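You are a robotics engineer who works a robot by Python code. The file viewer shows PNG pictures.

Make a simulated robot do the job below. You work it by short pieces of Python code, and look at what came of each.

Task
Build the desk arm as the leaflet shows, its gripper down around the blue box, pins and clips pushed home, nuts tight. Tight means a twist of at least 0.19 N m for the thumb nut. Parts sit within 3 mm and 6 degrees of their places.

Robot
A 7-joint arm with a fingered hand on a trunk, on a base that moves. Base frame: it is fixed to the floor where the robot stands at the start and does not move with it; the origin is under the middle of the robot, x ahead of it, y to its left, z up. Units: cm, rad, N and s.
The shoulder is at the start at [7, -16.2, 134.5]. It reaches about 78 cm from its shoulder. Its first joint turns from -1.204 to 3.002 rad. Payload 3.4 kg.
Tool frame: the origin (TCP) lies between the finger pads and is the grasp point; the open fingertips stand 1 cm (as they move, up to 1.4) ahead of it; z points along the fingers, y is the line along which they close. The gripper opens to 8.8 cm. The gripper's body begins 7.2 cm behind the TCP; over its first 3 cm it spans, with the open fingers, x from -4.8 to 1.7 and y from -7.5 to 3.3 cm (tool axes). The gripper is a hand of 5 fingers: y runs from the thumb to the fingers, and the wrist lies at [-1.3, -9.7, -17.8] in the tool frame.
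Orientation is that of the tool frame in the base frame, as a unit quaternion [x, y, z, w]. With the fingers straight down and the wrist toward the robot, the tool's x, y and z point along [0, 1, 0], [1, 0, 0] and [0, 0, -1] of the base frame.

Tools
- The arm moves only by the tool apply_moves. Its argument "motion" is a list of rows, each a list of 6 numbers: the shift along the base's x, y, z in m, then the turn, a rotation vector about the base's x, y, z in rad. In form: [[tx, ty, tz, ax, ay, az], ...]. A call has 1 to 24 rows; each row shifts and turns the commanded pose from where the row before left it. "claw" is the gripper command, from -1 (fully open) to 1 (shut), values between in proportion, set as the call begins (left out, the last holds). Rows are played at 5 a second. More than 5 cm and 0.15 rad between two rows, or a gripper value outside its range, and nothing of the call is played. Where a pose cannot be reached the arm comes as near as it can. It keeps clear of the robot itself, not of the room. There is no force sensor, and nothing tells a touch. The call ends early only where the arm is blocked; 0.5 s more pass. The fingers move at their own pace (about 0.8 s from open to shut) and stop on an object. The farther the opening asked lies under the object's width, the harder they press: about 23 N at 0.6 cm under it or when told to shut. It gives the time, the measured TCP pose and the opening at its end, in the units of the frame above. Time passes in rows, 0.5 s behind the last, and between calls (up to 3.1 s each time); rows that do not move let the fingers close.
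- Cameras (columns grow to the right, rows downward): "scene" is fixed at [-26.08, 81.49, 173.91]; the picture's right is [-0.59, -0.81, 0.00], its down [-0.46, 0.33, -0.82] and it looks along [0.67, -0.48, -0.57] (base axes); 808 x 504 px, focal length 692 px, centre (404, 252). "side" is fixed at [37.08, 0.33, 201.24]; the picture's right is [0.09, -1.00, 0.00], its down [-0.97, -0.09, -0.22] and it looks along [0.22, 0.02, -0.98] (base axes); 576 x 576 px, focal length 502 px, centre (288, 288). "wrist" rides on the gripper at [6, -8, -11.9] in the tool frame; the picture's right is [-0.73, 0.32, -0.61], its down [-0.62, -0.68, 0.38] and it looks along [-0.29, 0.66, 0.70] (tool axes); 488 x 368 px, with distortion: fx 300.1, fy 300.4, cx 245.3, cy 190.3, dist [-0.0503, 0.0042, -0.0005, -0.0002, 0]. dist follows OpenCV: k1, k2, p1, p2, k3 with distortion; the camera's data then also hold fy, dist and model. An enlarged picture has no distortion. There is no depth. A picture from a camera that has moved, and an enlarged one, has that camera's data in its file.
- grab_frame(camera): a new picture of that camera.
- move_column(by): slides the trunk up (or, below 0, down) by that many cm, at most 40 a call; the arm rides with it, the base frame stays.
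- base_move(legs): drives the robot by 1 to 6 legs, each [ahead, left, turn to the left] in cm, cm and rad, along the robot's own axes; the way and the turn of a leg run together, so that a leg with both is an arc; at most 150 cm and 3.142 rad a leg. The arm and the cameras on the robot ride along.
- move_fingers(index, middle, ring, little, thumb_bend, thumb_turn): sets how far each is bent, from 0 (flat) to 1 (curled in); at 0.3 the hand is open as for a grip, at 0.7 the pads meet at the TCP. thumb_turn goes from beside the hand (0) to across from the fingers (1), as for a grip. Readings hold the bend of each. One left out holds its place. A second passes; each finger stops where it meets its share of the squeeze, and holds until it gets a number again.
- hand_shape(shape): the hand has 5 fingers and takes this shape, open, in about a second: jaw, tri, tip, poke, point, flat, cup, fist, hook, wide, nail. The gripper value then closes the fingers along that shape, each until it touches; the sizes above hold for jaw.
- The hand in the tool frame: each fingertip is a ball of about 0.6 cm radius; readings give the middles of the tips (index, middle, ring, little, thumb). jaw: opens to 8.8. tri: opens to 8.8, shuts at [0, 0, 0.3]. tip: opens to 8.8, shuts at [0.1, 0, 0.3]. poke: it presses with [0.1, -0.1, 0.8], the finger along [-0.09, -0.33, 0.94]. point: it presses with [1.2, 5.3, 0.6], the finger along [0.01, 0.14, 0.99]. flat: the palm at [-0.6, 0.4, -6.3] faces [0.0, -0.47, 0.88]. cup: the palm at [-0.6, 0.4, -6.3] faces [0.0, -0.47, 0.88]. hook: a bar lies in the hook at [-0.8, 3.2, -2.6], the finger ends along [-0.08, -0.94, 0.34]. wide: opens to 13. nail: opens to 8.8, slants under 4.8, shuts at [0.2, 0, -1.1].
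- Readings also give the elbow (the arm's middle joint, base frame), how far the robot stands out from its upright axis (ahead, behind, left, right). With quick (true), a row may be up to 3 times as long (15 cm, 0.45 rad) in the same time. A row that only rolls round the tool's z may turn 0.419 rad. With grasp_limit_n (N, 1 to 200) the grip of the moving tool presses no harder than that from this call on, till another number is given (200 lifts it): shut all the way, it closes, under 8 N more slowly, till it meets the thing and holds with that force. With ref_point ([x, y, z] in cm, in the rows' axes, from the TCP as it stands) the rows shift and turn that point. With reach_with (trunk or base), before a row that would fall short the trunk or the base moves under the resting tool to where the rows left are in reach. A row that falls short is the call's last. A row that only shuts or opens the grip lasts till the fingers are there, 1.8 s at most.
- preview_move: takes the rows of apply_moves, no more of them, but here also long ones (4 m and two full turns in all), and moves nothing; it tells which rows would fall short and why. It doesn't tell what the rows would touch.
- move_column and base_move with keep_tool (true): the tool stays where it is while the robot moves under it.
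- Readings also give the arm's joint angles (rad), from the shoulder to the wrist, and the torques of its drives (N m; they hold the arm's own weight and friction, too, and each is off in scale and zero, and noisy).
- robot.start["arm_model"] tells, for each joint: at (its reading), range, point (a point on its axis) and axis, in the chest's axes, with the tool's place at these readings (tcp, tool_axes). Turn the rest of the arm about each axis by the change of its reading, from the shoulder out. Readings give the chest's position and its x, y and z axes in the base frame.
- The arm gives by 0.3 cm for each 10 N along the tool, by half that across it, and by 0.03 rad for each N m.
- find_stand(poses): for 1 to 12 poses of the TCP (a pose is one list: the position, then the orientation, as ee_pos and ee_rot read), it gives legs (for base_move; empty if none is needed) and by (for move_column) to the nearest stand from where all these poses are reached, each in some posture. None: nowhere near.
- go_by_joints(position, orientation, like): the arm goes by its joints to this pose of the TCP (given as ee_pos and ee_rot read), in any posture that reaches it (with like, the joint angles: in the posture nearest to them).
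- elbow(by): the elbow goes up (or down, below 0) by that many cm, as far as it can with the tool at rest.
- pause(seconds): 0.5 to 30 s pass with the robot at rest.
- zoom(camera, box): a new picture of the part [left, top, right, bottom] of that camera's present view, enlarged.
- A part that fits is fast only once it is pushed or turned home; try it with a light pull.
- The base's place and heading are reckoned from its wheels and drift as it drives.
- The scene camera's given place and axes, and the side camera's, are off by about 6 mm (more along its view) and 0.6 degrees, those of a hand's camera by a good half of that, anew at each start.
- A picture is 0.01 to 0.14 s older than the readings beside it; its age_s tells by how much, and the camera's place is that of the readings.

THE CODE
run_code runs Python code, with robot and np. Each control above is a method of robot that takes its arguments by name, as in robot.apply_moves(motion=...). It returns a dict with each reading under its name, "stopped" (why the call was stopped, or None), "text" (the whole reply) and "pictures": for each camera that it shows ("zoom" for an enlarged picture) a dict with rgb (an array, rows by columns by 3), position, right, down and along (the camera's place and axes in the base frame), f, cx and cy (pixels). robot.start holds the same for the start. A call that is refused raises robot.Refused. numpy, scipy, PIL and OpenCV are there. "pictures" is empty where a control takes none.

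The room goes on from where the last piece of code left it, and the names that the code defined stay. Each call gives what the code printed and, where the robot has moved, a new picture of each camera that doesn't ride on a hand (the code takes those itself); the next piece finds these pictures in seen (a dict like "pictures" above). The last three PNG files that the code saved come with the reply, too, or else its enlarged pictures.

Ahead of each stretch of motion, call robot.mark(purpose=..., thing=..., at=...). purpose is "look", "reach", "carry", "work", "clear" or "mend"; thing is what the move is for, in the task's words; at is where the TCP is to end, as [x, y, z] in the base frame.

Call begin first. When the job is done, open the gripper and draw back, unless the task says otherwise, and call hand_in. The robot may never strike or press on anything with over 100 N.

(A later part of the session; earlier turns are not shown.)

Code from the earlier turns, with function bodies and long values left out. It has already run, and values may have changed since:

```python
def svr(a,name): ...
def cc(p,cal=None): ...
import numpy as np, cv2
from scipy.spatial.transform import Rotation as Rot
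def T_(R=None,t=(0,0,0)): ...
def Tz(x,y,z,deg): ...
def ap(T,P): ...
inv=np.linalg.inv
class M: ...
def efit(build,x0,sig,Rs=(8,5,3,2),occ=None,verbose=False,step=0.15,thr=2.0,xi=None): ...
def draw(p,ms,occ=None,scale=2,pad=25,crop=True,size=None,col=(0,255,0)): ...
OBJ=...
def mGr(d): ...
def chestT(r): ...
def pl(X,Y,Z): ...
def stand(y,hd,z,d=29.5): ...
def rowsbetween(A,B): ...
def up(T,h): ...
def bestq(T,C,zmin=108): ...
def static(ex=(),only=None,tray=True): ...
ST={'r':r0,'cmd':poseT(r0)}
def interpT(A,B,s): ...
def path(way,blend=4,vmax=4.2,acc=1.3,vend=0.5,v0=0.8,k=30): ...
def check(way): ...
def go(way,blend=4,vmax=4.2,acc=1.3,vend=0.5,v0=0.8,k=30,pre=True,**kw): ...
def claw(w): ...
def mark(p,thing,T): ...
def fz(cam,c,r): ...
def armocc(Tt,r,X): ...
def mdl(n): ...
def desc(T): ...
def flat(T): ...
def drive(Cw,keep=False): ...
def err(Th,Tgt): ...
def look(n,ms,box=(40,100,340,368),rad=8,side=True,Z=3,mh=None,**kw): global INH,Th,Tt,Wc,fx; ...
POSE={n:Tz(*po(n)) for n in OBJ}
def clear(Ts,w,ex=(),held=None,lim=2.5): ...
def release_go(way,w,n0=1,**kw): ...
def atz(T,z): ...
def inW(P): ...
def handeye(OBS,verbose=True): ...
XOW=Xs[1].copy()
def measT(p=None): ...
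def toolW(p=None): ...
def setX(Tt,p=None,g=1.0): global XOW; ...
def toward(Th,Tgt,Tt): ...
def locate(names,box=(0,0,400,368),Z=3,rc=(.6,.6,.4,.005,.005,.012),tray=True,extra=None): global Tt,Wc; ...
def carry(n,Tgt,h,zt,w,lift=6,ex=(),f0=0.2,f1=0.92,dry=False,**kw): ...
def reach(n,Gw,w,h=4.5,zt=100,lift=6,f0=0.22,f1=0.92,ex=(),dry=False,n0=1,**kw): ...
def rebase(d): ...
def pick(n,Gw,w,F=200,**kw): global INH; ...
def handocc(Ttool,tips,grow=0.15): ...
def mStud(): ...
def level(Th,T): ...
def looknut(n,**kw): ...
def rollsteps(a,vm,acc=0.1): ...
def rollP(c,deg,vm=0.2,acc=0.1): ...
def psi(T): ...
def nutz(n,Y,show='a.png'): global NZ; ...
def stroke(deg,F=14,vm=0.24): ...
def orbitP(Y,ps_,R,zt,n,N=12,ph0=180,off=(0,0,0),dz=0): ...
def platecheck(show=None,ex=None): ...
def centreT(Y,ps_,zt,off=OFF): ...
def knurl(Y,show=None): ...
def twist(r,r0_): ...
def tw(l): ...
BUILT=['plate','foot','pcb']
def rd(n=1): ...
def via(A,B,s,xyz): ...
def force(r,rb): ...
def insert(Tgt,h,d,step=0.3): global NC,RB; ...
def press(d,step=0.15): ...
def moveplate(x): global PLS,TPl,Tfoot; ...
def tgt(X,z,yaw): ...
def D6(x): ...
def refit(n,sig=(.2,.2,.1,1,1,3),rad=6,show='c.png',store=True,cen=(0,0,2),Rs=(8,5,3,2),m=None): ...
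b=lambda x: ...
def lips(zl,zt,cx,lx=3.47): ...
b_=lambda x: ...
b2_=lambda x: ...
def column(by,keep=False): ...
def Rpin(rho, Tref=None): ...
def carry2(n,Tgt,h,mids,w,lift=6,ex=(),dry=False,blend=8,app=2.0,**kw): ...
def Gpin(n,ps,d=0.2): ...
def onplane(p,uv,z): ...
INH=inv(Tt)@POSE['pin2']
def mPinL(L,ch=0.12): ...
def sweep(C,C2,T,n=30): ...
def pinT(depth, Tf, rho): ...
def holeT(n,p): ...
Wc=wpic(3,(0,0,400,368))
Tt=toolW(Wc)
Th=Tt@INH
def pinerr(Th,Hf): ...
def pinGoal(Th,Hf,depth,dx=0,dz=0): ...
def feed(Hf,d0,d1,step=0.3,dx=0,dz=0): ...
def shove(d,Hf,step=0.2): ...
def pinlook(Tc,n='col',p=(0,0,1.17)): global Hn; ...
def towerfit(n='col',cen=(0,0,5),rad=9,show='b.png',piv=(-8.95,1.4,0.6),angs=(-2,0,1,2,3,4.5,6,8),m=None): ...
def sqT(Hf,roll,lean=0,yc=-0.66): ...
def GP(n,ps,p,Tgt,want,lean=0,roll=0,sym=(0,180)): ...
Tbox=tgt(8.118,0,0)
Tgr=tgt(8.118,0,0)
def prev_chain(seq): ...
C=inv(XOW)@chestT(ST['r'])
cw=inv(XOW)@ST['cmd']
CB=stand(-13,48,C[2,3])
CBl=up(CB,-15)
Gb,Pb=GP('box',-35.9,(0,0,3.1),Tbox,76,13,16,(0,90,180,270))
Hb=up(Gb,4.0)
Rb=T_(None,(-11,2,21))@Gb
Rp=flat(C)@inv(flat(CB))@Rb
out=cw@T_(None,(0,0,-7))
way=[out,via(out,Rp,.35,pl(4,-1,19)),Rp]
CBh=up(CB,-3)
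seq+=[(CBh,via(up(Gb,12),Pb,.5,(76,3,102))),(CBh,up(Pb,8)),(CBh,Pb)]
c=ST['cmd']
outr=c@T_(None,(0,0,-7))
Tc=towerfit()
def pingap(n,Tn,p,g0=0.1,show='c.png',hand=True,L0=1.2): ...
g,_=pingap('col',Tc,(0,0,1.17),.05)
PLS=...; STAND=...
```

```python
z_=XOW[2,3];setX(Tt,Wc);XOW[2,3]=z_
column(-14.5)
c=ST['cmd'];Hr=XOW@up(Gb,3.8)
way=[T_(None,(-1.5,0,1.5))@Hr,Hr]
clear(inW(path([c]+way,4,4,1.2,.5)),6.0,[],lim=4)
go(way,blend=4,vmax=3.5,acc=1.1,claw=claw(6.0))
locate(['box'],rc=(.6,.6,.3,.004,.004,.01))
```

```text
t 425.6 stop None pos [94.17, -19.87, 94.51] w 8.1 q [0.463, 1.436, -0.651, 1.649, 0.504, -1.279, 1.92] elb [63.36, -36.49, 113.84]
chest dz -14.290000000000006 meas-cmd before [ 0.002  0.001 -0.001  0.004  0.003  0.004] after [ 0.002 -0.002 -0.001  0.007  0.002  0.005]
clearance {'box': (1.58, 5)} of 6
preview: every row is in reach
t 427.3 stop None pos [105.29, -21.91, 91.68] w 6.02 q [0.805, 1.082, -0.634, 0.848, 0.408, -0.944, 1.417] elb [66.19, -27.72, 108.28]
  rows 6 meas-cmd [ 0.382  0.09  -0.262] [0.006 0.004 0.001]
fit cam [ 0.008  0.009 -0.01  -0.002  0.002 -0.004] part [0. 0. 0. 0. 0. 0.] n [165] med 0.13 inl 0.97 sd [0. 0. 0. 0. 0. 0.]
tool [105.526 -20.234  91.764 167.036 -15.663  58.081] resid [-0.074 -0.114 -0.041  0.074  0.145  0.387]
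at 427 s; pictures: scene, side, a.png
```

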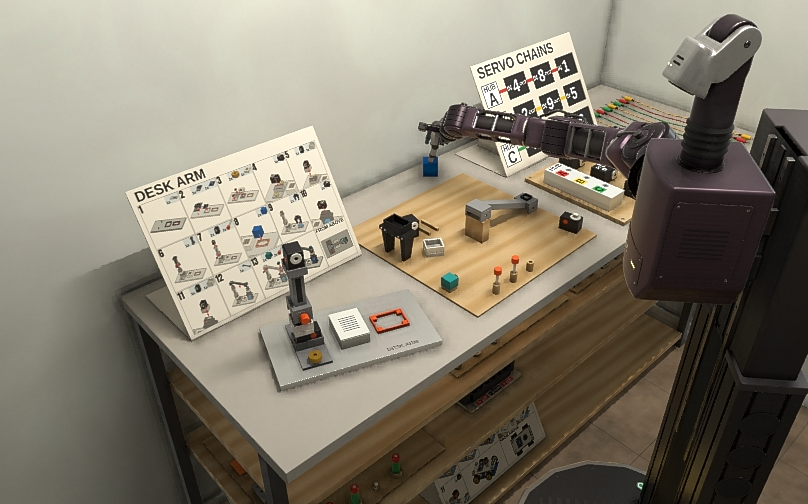

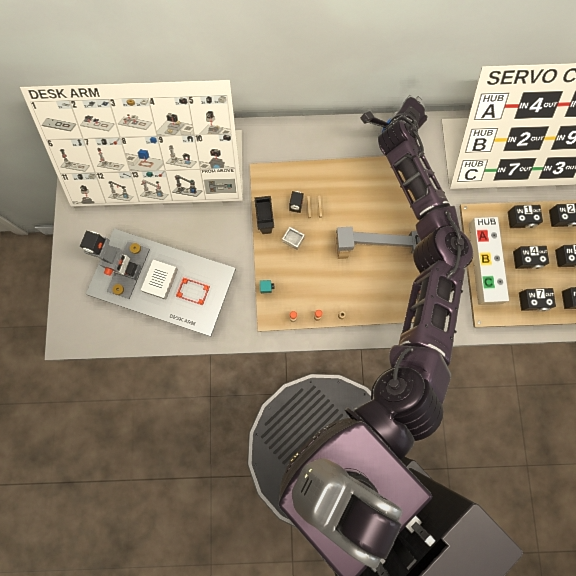

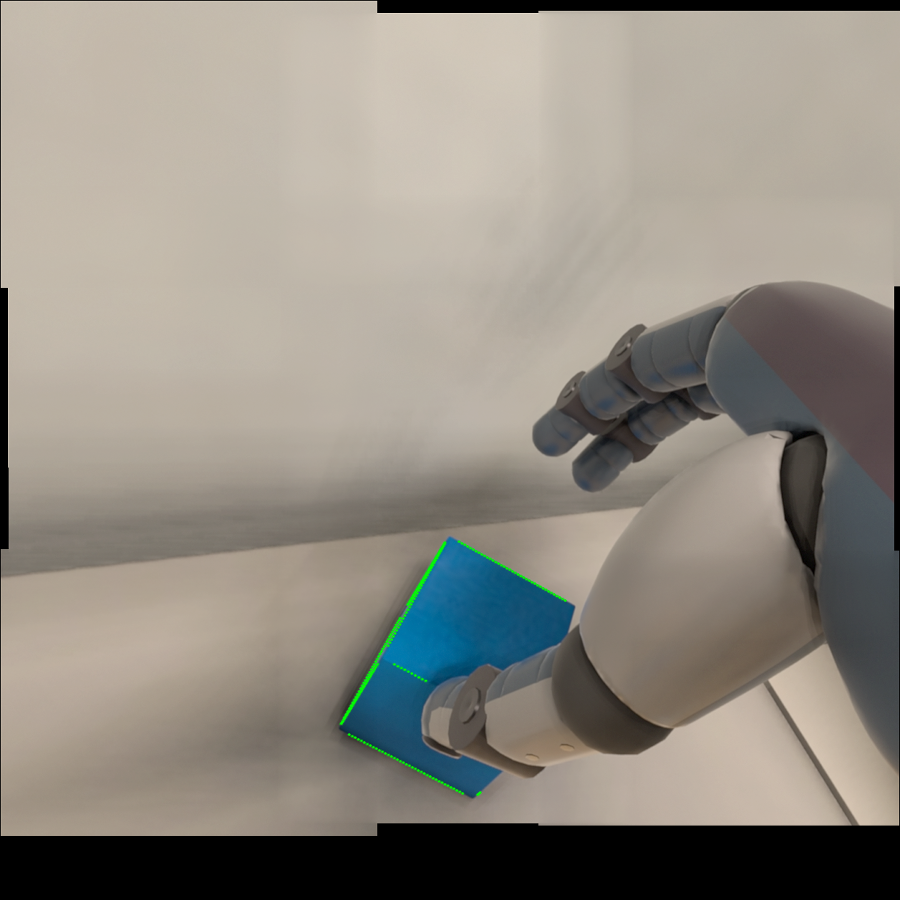

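```python
rebase(np.array([0.0025,0.001,0,0.003,0.002,0.002]))
pick('box',Gb,5.8)
look('box',static(only=[]).add(mdl('fa'),POSE['fa']),box=(0,0,400,368),rad=7,rc=(.05,.05,.05,.002,.002,.002))
print(desc(Th),desc(POSE['box']),ap(inv(INH),np.array(ST['r']['fingertips']))[[0,1,4]])
```

```text
preview: every row is in reach
t 428.8 stop None pos [104.82, -21.9, 88.08] w 5.86 q [0.752, 1.037, -0.637, 0.794, 0.356, -0.873, 1.482] elb [65.78, -26.99, 107.14]
  rows 4 meas-cmd [ 0.244  0.001 -0.331] [0.003 0.003 0.004]
t 430.5 stop None pos [104.82, -21.9, 88.1] w 3.19 q [0.752, 1.037, -0.637, 0.794, 0.356, -0.873, 1.482] elb [65.78, -26.99, 107.14]
  tips [[0.75, 2.17, 0.3], [-0.91, 2.11, 0.26], [-2.07, -0.62, -5.02], [-3.06, -0.75, -5.42], [0.04, -2.53, 0.18]]
fit cam [-0.088 -0.105 -0.046  0.    -0.     0.001] part [-0.006  0.128  0.118  0.01  -0.019  0.012] n [2, 167, 175, 20] med 0.24 inl 0.81 sd [0.025 0.02  0.038 0.004 0.005 0.003]
in hand [  -0.866   -0.649    2.792 -169.099  -16.1     -0.335] was [  -0.833   -0.697    2.904 -167.009  -16.008    0.034]
tool-XOW residual [-0.088 -0.105 -0.046]
[105.061 -20.128  85.248  -2.313   0.106  54.41 ] [105.189 -20.143  85.134   0.      0.     54.066] [[ 0.845 -2.24   3.322]
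 [-0.76  -2.252  2.894]
 [ 0.156  2.365  2.36 ]]
at 431 s; pictures: scene, side, a.png
```

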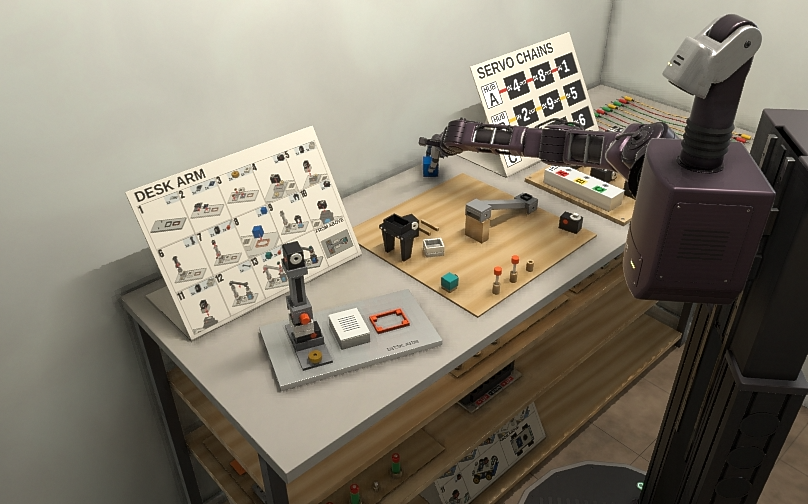

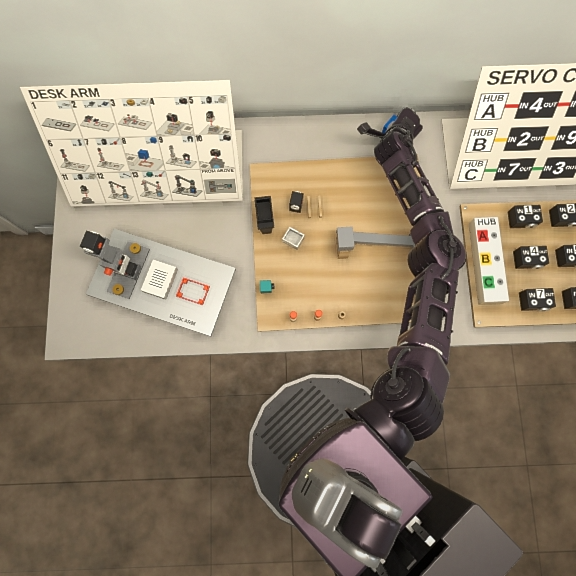

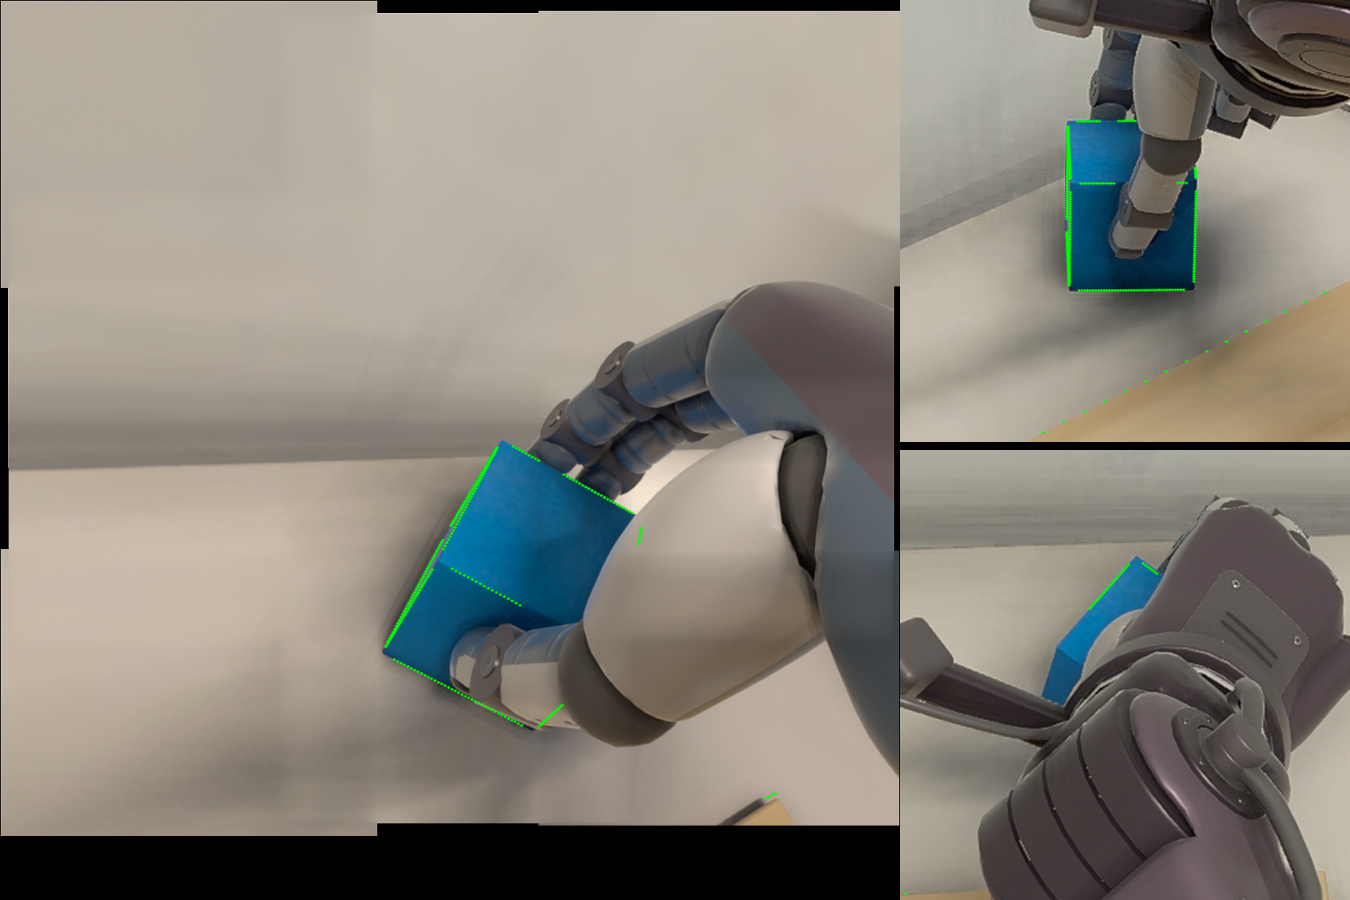

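```python
Tb=min([Tbox@Tz(0,0,0,s) for s in (0,90,180,270)],key=lambda T:abs((psi(T@inv(INH))-76+180)%360-180))
mark('carry','blue box',XOW@Tb@inv(INH))
column(13.5)
look('box',static(only=[]).add(mdl('fa'),POSE['fa']),box=(0,0,400,368),rad=7,rc=(.05,.05,.05,.002,.002,.002),rh=(.3,.3,.3,.06,.06,.06))
print(ap(inv(INH),np.array(ST['r']['fingertips']))[[0,1,4]])
c=ST['cmd'];Hr=XOW@up(Tb,2.2)@inv(INH)
way=[via(c,Hr,.5,(78,2,102.5)),via(c,Hr,.92,(62,19.5,99.5)),up(Hr,2.5),Hr]
clear(inW(path([c]+way,8,4.4,1.3,.6)),4,['box'],held=mdl('box').moved(INH),lim=4);check(way+[up(Hr,-2.6)])
```

```text
t 432.7 stop None pos [104.98, -21.84, 101.64] w 3.0 q [0.761, 1.045, -0.654, 0.806, 0.368, -0.881, 1.487] elb [66.02, -26.83, 120.41]
chest dz 13.079999999999998 meas-cmd before [ 0.002  0.    -0.003  0.003  0.003  0.004] after [ 0.004  0.001 -0.003  0.003  0.003  0.004]
fit cam [-0.066 -0.015 -0.028 -0.     0.     0.001] part [ 0.004  0.066  0.058  0.004 -0.009  0.014] n [0, 170, 180, 3] med 0.37 inl 0.88 sd [0.024 0.019 0.037 0.004 0.005 0.003]
in hand [  -0.875   -0.696    2.776 -169.731  -16.518   -0.517] was [  -0.866   -0.649    2.792 -169.099  -16.1     -0.335]
tool-XOW residual [-0.066 -0.015 -0.028]
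[[ 0.829 -2.33   3.296]
 [-0.628 -2.354  2.861]
 [ 0.135  2.332  2.232]]
clearance {'gr': (3.86, 11), 'plate': (1.46, 18), 'cover': (3.01, 18)} of 19
preview: every row is in reach
at 433 s; pictures: scene, side, a.png
```

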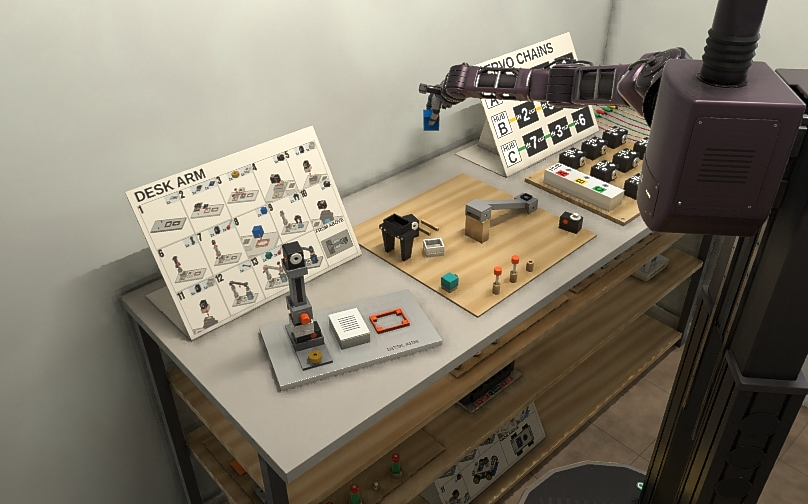

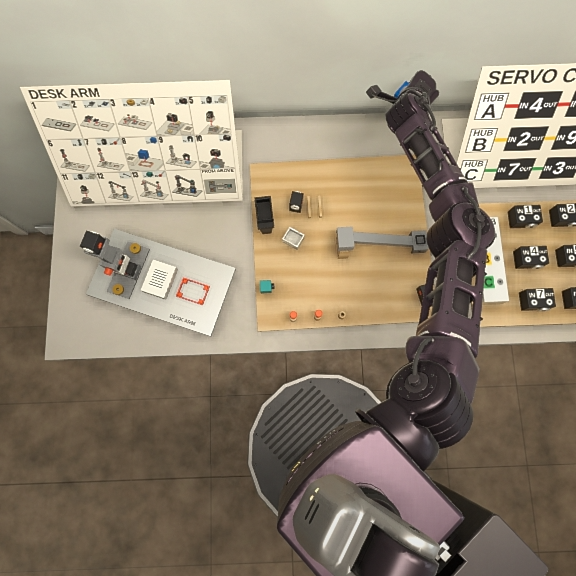

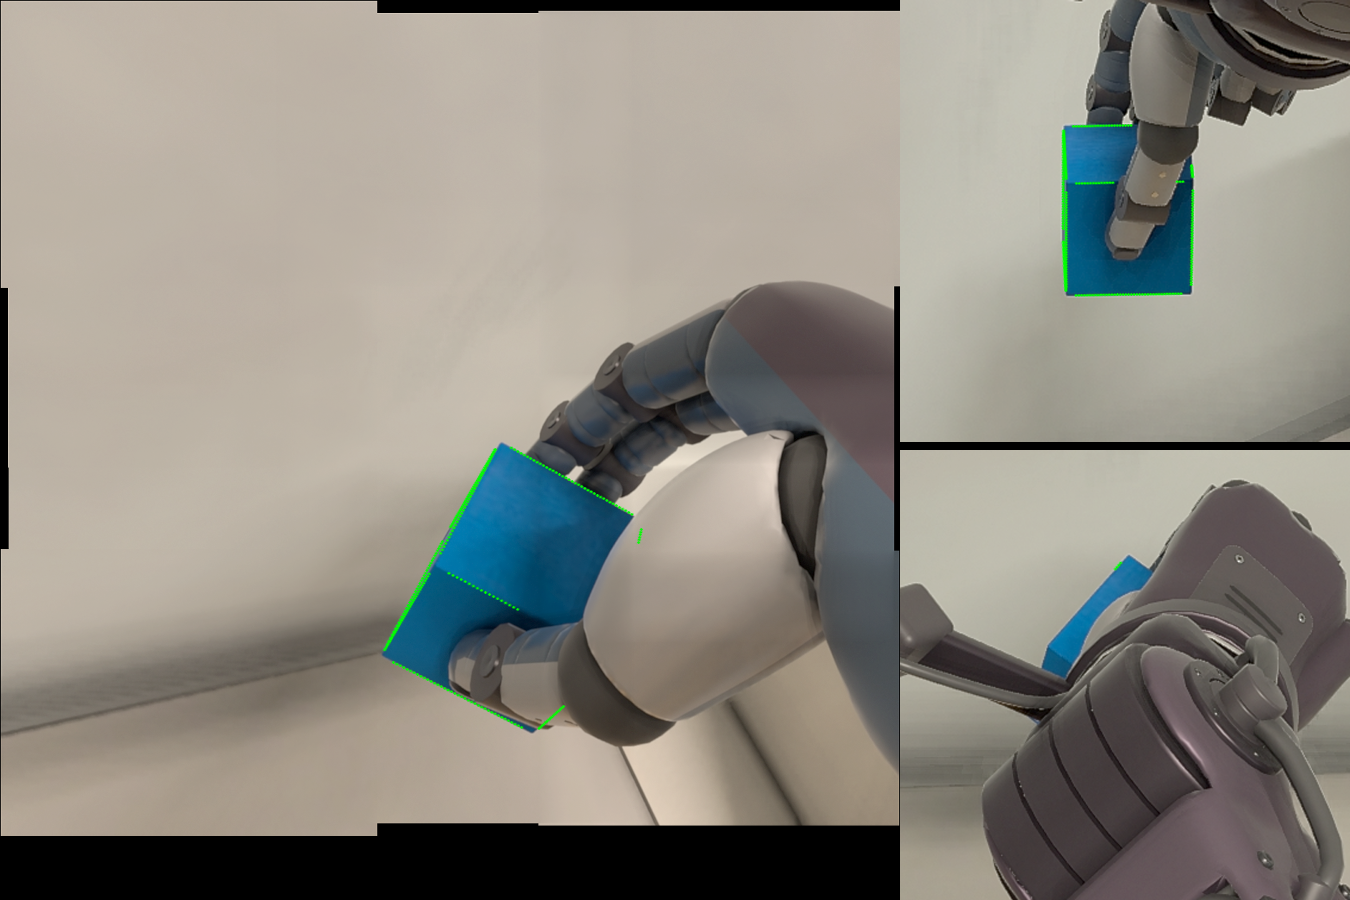

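```python
go(way,blend=8,vmax=4.4,acc=1.3,vend=.5)
look('box',PLS,box=(0,0,400,368),rad=7,rc=(.6,.6,.3,.005,.005,.012));err(Th,Tb)
```

```text
preview: every row is in reach
t 436.9 stop None pos [60.18, 23.48, 91.32] w 3.0 q [0.801, 0.614, -1.255, 1.484, 0.913, -0.497, 0.452] elb [62.79, -15.47, 113.0]
  rows 19 meas-cmd [ 0.427  0.051 -0.317] [-0.002  0.001  0.001]
fit cam [-0.011  0.003 -0.003  0.001 -0.002 -0.001] part [-0.01   0.008 -0.     0.005  0.004  0.003] n [1418, 170, 180, 137] med 0.36 inl 0.85 sd [0.007 0.012 0.016 0.003 0.002 0.003]
in hand [  -0.886   -0.644    2.843 -170.595  -16.695    0.092] was [  -0.875   -0.696    2.776 -169.731  -16.518   -0.517]
tool-XOW residual [-0.388 -0.194  0.044]
error in target frame (cm,deg) [-0.044  0.002  1.944 -0.646  0.056 -0.427]
at 437 s; pictures: scene, side, a.png
```

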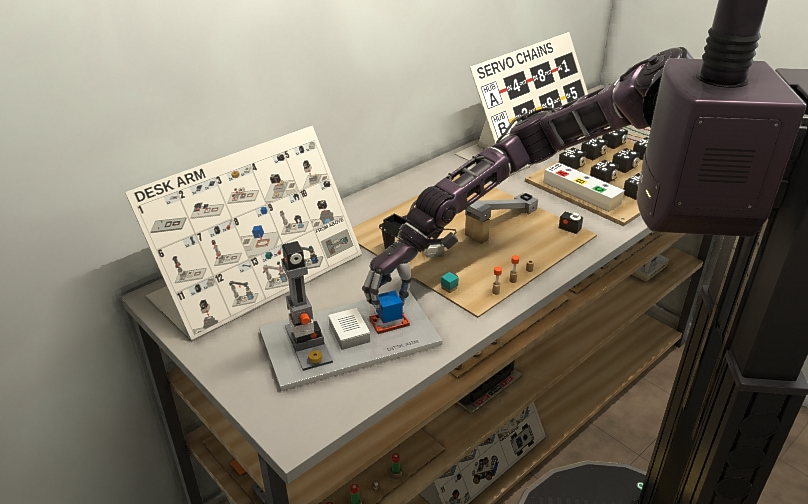

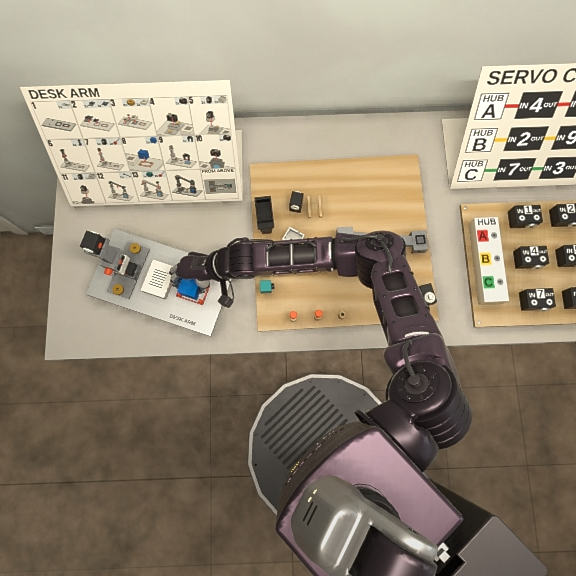

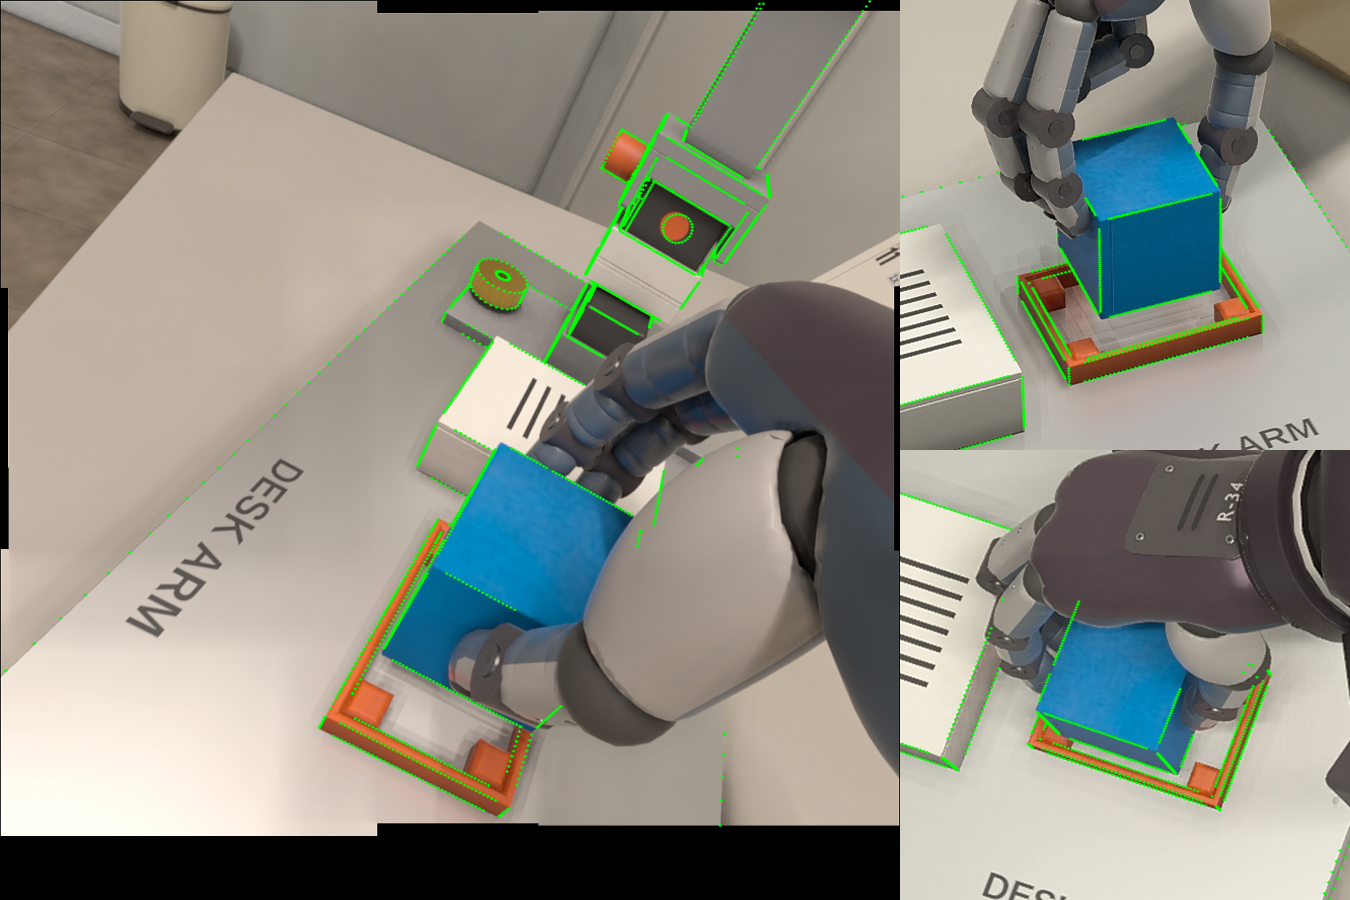

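```python
mark('work','blue box',toward(Th,Tb,Tt))
insert(Tb,1.25,0.2,step=0.28)
look('box',PLS,box=(0,0,400,368),rad=7,rc=(.6,.6,.3,.005,.005,.012));err(Th,Tb)
# refresh the robot<-world frame (yaw drift of the wheels)
XOW=XOW@T_(None,Tt[:3,3])@Tz(0,0,0,-np.degrees(0.005))@T_(None,-Tt[:3,3]);setX(Tt,Wc);print(desc(XOW),desc(toolW())-desc(Tt))
```

```text
t 438.8 stop None pos [60.16, 23.58, 89.49] w 2.94 q [0.794, 0.59, -1.286, 1.41, 0.97, -0.443, 0.384] elb [62.33, -14.89, 112.5]
  rows 8 meas-cmd [ 0.438  0.106 -0.002] [ 0.004  0.006 -0.001]
force on things (N) [-0.4  1.5 -5.5] moment [0.05 0.02 0.12]
fit cam [ 0.004  0.005 -0.012  0.001 -0.001  0.   ] part [ 0.007 -0.02   0.002 -0.005 -0.003  0.005] n [1397, 161, 143, 104] med 0.40 inl 0.82 sd [0.009 0.015 0.018 0.003 0.003 0.003]
in hand [  -0.881   -0.609    2.813 -170.698  -17.183   -0.067] was [  -0.886   -0.644    2.843 -170.595  -16.695    0.092]
tool-XOW residual [-0.398 -0.252 -0.013]
error in target frame (cm,deg) [ 0.064  0.032  0.072 -0.465  0.274  0.143]
[ 0.258 -0.119 -0.105  0.049 -0.024 -0.893] [ 0.075 -0.007 -0.055  0.129 -0.132 -0.077]
at 439 s; pictures: scene, side, a.png
```

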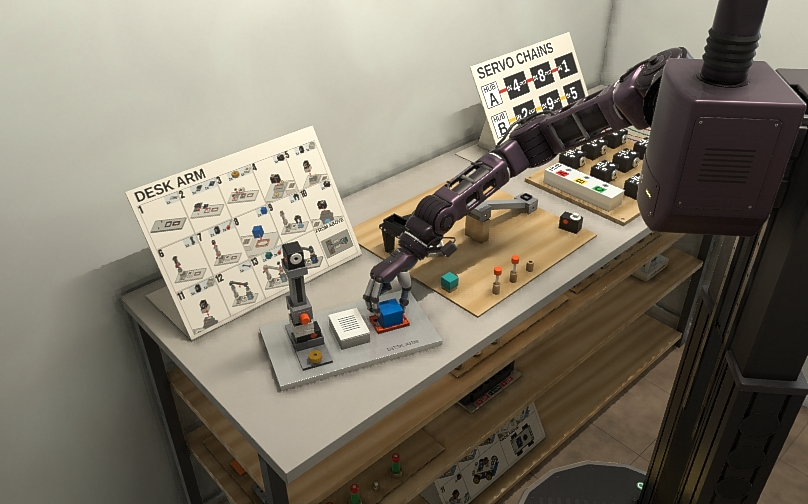

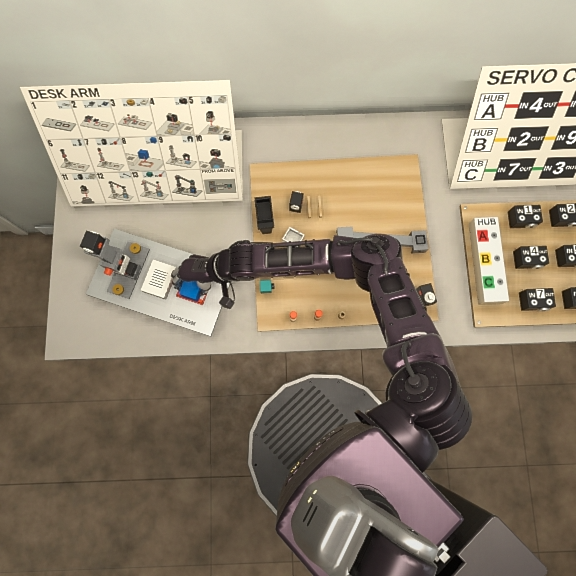

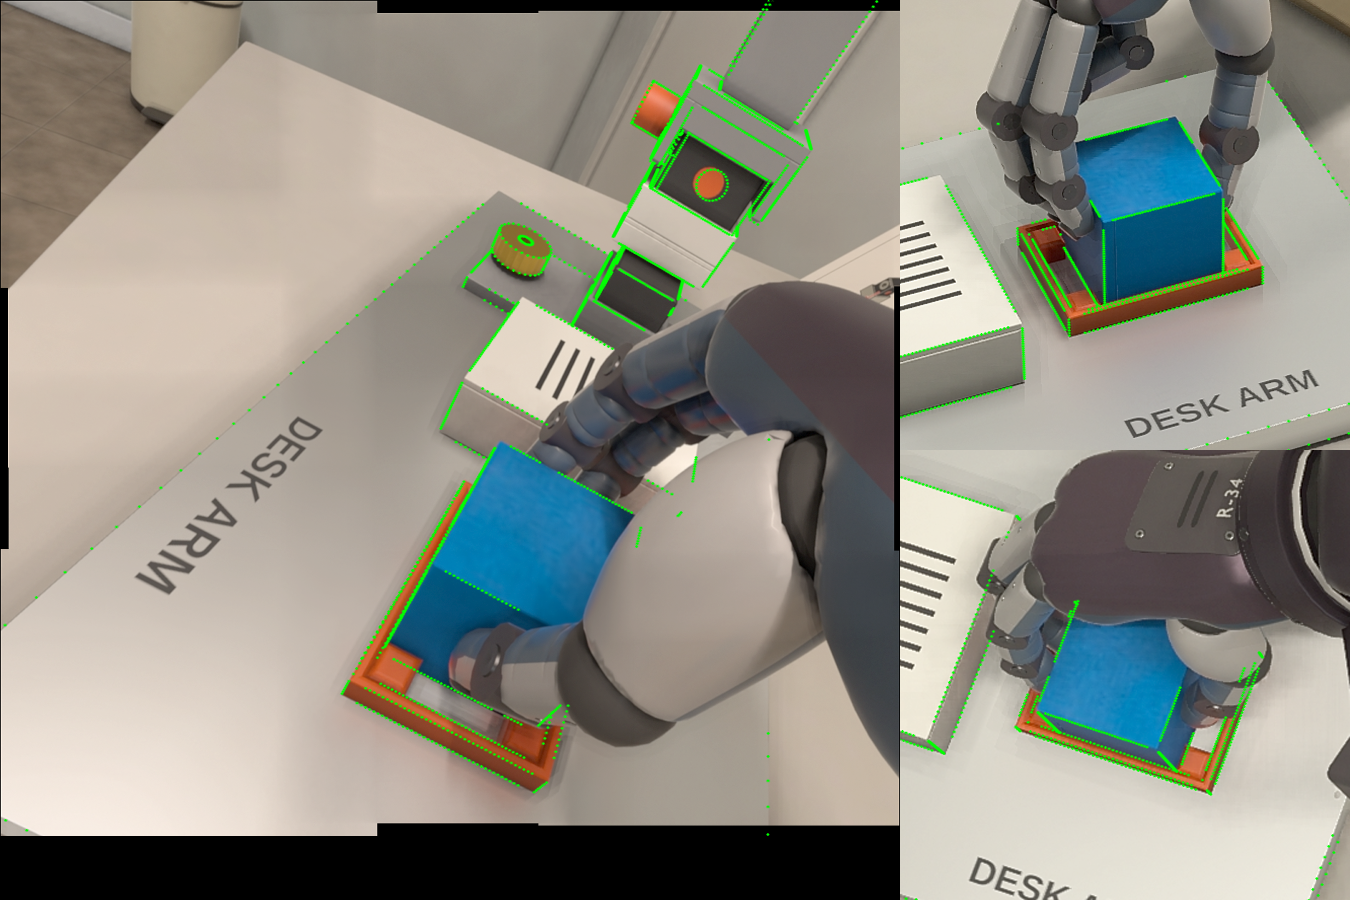

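```python
rebase(np.array([0.003,0.002,0,0,0,0]))
POSE['box']=Tb@Tz(0.04,0.02,0,0);BUILT.append('box');PLS=static(only=BUILT,tray=False)
print(OBJ['gr'][1]);print([ (np.round(T[:3,3],2).tolist(),np.round(2*h,2).tolist()) for T,h in mdl('gr').sol])
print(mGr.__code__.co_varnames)
pg=[cc(fz(k,ap(POSE['gr'],[0,0,5]),7)) for k in ('scene','side')]
svr(np.hstack([draw(p,mdl('gr').moved(POSE['gr']),crop=False,size=800) for p in pg]),'a.png')
print(OBJ['plate'][1])
```

```text
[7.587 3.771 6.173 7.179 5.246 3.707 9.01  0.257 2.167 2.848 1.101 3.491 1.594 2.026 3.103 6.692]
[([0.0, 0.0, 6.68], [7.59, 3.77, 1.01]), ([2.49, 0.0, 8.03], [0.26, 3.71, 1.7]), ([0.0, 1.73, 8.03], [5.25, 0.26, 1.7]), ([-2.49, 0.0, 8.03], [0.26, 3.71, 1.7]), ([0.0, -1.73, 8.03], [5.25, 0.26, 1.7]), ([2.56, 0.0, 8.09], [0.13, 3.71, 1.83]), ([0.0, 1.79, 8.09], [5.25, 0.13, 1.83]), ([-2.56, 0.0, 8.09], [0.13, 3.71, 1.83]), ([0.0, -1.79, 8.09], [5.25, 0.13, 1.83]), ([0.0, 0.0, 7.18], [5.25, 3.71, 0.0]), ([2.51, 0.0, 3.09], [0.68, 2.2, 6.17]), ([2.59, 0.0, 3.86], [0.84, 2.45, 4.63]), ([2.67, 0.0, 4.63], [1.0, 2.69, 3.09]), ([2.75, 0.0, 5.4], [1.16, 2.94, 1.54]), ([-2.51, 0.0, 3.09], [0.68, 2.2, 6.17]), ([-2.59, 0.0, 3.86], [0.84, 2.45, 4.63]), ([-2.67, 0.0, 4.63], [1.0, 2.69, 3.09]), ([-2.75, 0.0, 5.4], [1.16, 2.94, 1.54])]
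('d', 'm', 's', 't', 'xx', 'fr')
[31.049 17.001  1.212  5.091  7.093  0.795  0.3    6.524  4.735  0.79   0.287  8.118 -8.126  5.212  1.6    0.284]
at 439 s; pictures: a.png
```

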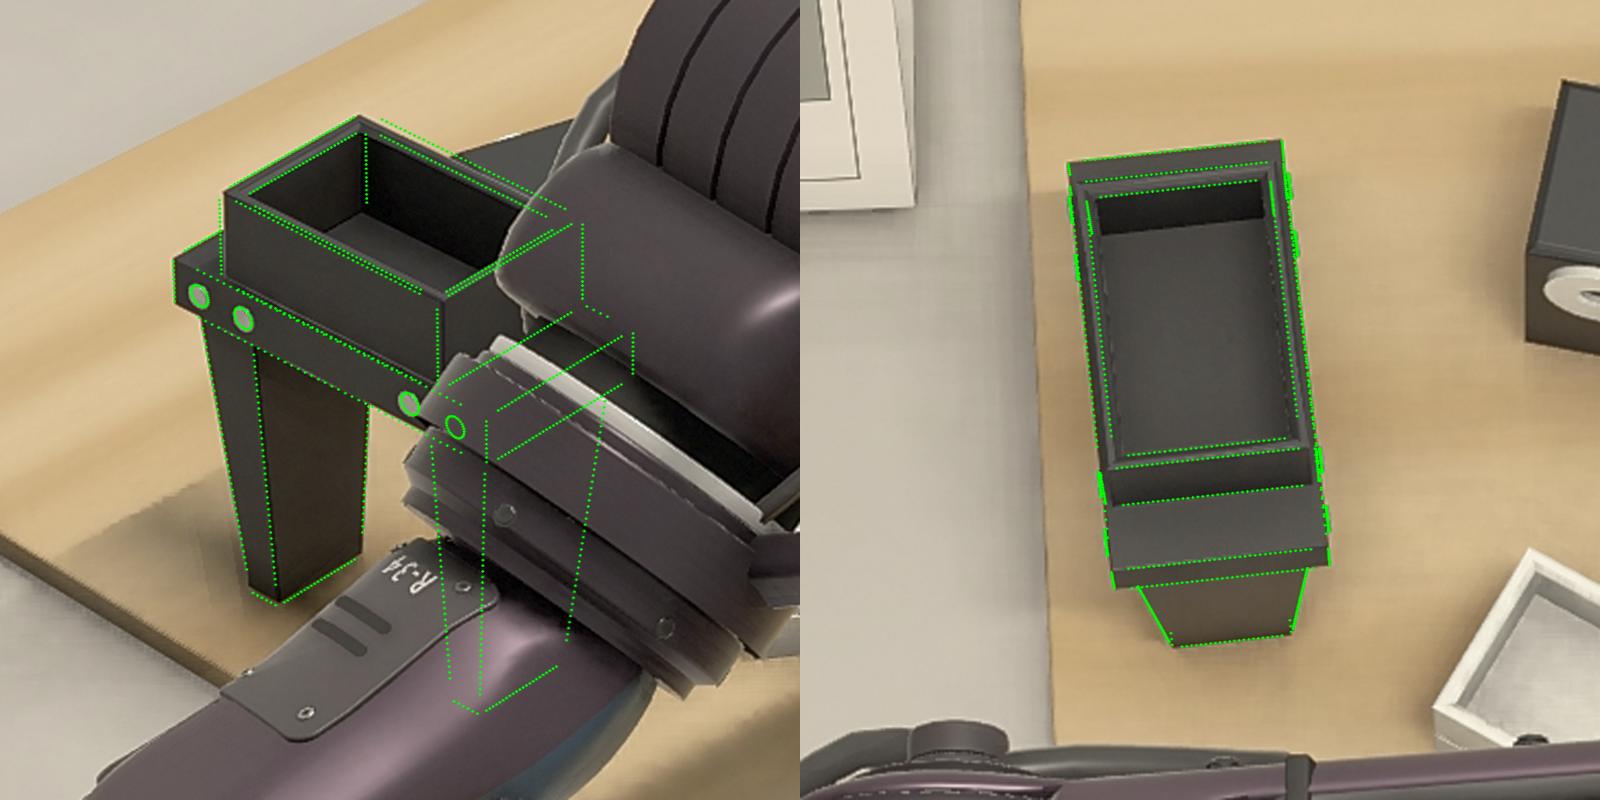

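```python
OBJ['gr'][1][5]=3.49;OBJ['gr'][1][4]=5.28;OBJ['gr'][1][7]=0.28
C=inv(XOW)@chestT(ST['r']);print(desc(C))
Gg,Pg=GP('gr',11.5,(0,0,8.5),Tgr,76)
clear([up(Gg,h) for h in np.arange(0,8,.5)],6.7,['gr'],lim=4);clear([up(Pg,h) for h in np.arange(0,8,.5)],6.7,['gr'],lim=4)
print(bestq(Gg,C)[:2],bestq(Pg,C)[:2])
c=ST['cmd'];Hr=XOW@up(Gg,3.0)
way=[up(c,5),via(c,Hr,.45,(67,18,99)),via(c,Hr,.95,(77.5,9.5,100)),Hr]
clear(inW(path([c]+way,6,4.4,1.3,.6)),6.7,[],lim=3)
check(way+[XOW@T for T in (Gg,up(Gg,7),via(Gg,Pg,.6,(68,18,102)),up(Pg,6),Pg)])
```

```text
[ 21.414 -13.028 131.348   0.066   0.074  48.11 ]
clearance {} of 16
clearance {'box': (3.9, 0)} of 16
(np.float64(0.39222671727791525), array([ 1.499,  0.785, -2.173,  1.59 ,  0.71 , -1.017,  1.946])) (np.float64(0.6781351764491443), array([ 1.337,  0.547, -1.887,  1.633,  0.714, -0.717,  1.052]))
clearance {'plate': (1.55, 0), 'box': (1.21, 0), 'cover': (1.55, 0), 'gr': (1.77, 12)} of 13
preview: every row is in reach
at 439 s; pictures: scene, side
```

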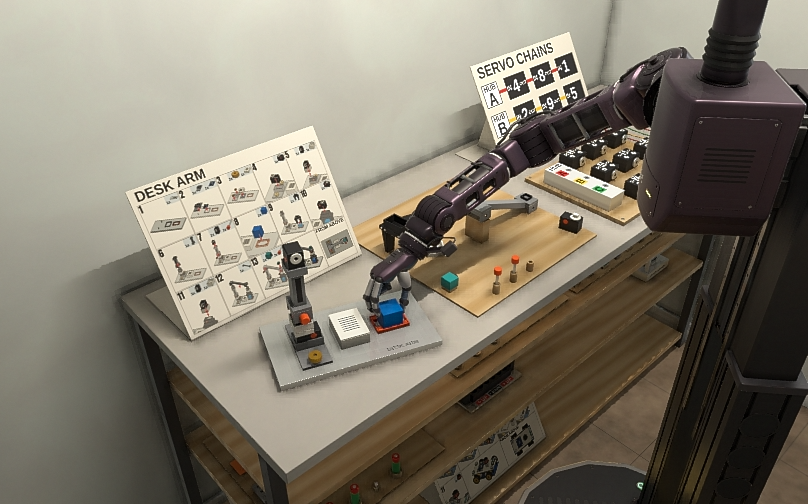

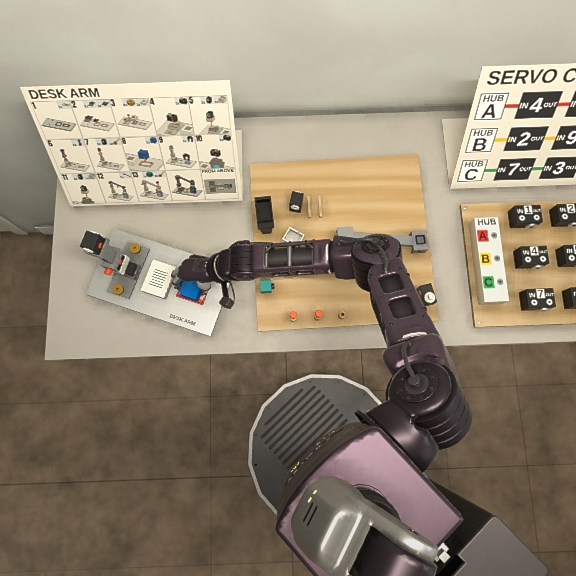

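```python
mark('reach','gripper',XOW@Gg)
release_go(way,6.7,2,blend=6)
locate(['gr','ps3','cp1'])
refit('box',sig=(.2,.2,.1,1,1,3),show='b.png');PLS=static(only=BUILT,tray=False)
```

```text
preview: every row is in reach
t 442.9 stop None pos [78.94, 8.03, 96.78] w 6.81 q [0.983, 0.873, -1.286, 1.641, 0.534, -1.337, 1.513] elb [66.48, -20.44, 119.61]
  rows 14 meas-cmd [ 0.394 -0.048 -0.385] [-0.001  0.003 -0.001]
fit cam [ 0.017 -0.01  -0.003  0.002  0.001  0.001] part [0. 0. 0. 0. 0. 0.] n [814] med 0.35 inl 0.87 sd [0. 0. 0. 0. 0. 0.]
tool [ 78.648   9.522  97.044 179.994  -0.148 101.307] resid [ 0.066  0.02   0.096  0.151 -0.035 -0.077]
box shift [-0.002  0.025  0.053 -0.121  0.241 -0.313] sd [0.016 0.011 0.013 0.214 0.257 0.201] [200, 201] 0.94 in plate [  8.163  -0.038   0.053  -0.121   0.241 -90.313]
at 443 s; pictures: scene, side, a.png, b.png
```

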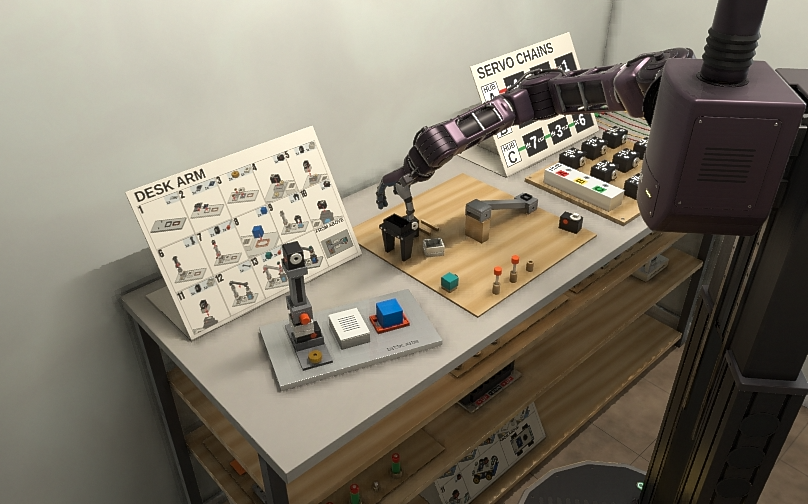

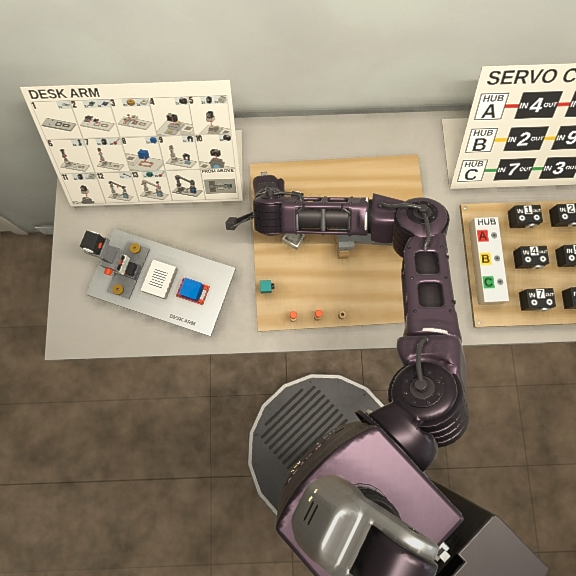

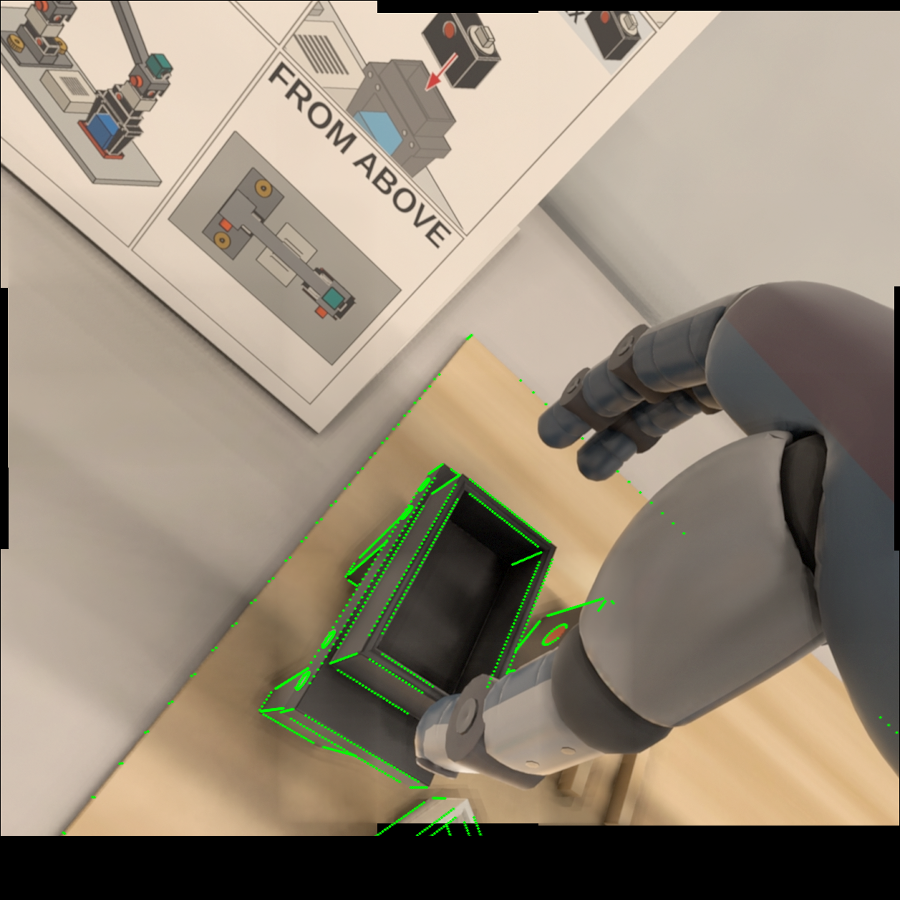

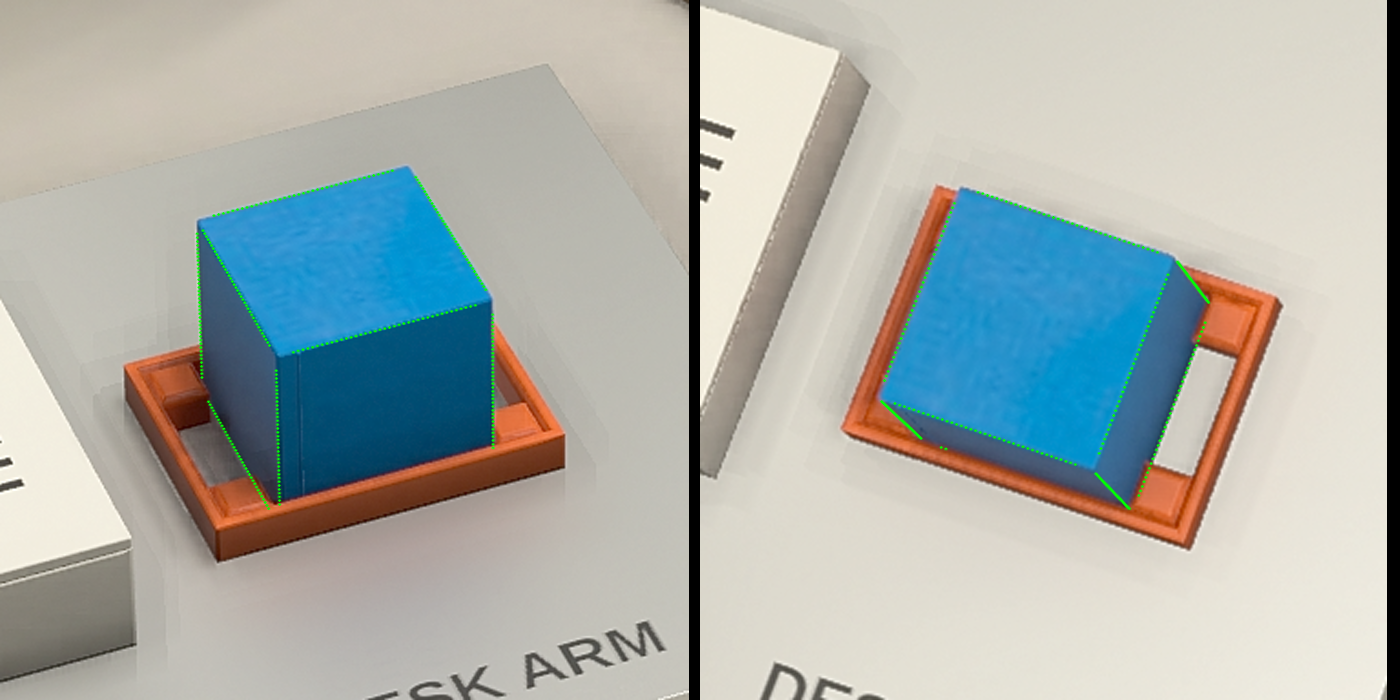

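```python
pick('gr',Gg,6.7)
look('gr',static(only=['ps3','cp1']),box=(0,0,400,368),rad=9)
Tg=min([Tgr@Tz(0,0,0,s) for s in (0,180)],key=lambda T:abs((psi(T@inv(INH))-76+180)%360-180))
mids=[(.55,(68.5,17.5,102.5))]
carry2('gr',Tg,5.2,mids,5.3,lift=6,dry=True,app=1.5,blend=6)
```

```text
preview: every row is in reach
t 444.0 stop None pos [78.34, 8.18, 94.29] w 6.81 q [0.934, 0.848, -1.297, 1.6, 0.489, -1.29, 1.532] elb [66.17, -20.25, 118.69]
  rows 3 meas-cmd [ 0.249  0.115 -0.062] [-0.001  0.003  0.004]
t 445.5 stop None pos [78.33, 8.16, 94.27] w 4.26 q [0.932, 0.848, -1.297, 1.6, 0.489, -1.288, 1.534] elb [65.98, -20.51, 118.51]
  tips [[0.74, 2.83, 0.36], [-0.79, 2.8, 0.24], [-2.15, -0.65, -4.97], [-3.01, -0.66, -5.44], [0.05, -3.16, 0.27]]
fit cam [ 0.004  0.025  0.026 -0.003  0.001 -0.001] part [ 0.048 -0.027 -0.012 -0.003 -0.005 -0.   ] n [109, 647, 709, 0] med 0.38 inl 0.80 sd [0.017 0.011 0.021 0.001 0.002 0.001]
in hand [ -0.131  -0.113   8.566 179.73    0.097  90.668] was [  -0.       0.       8.5   -180.       0.      90.013]
tool-XOW residual [ 0.048 -0.003  0.023]
clearance {'cp1': (2.82, 0), 'box': (1.23, 11)} of 12
preview: every row is in reach
at 445 s; pictures: scene, side, a.png
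```

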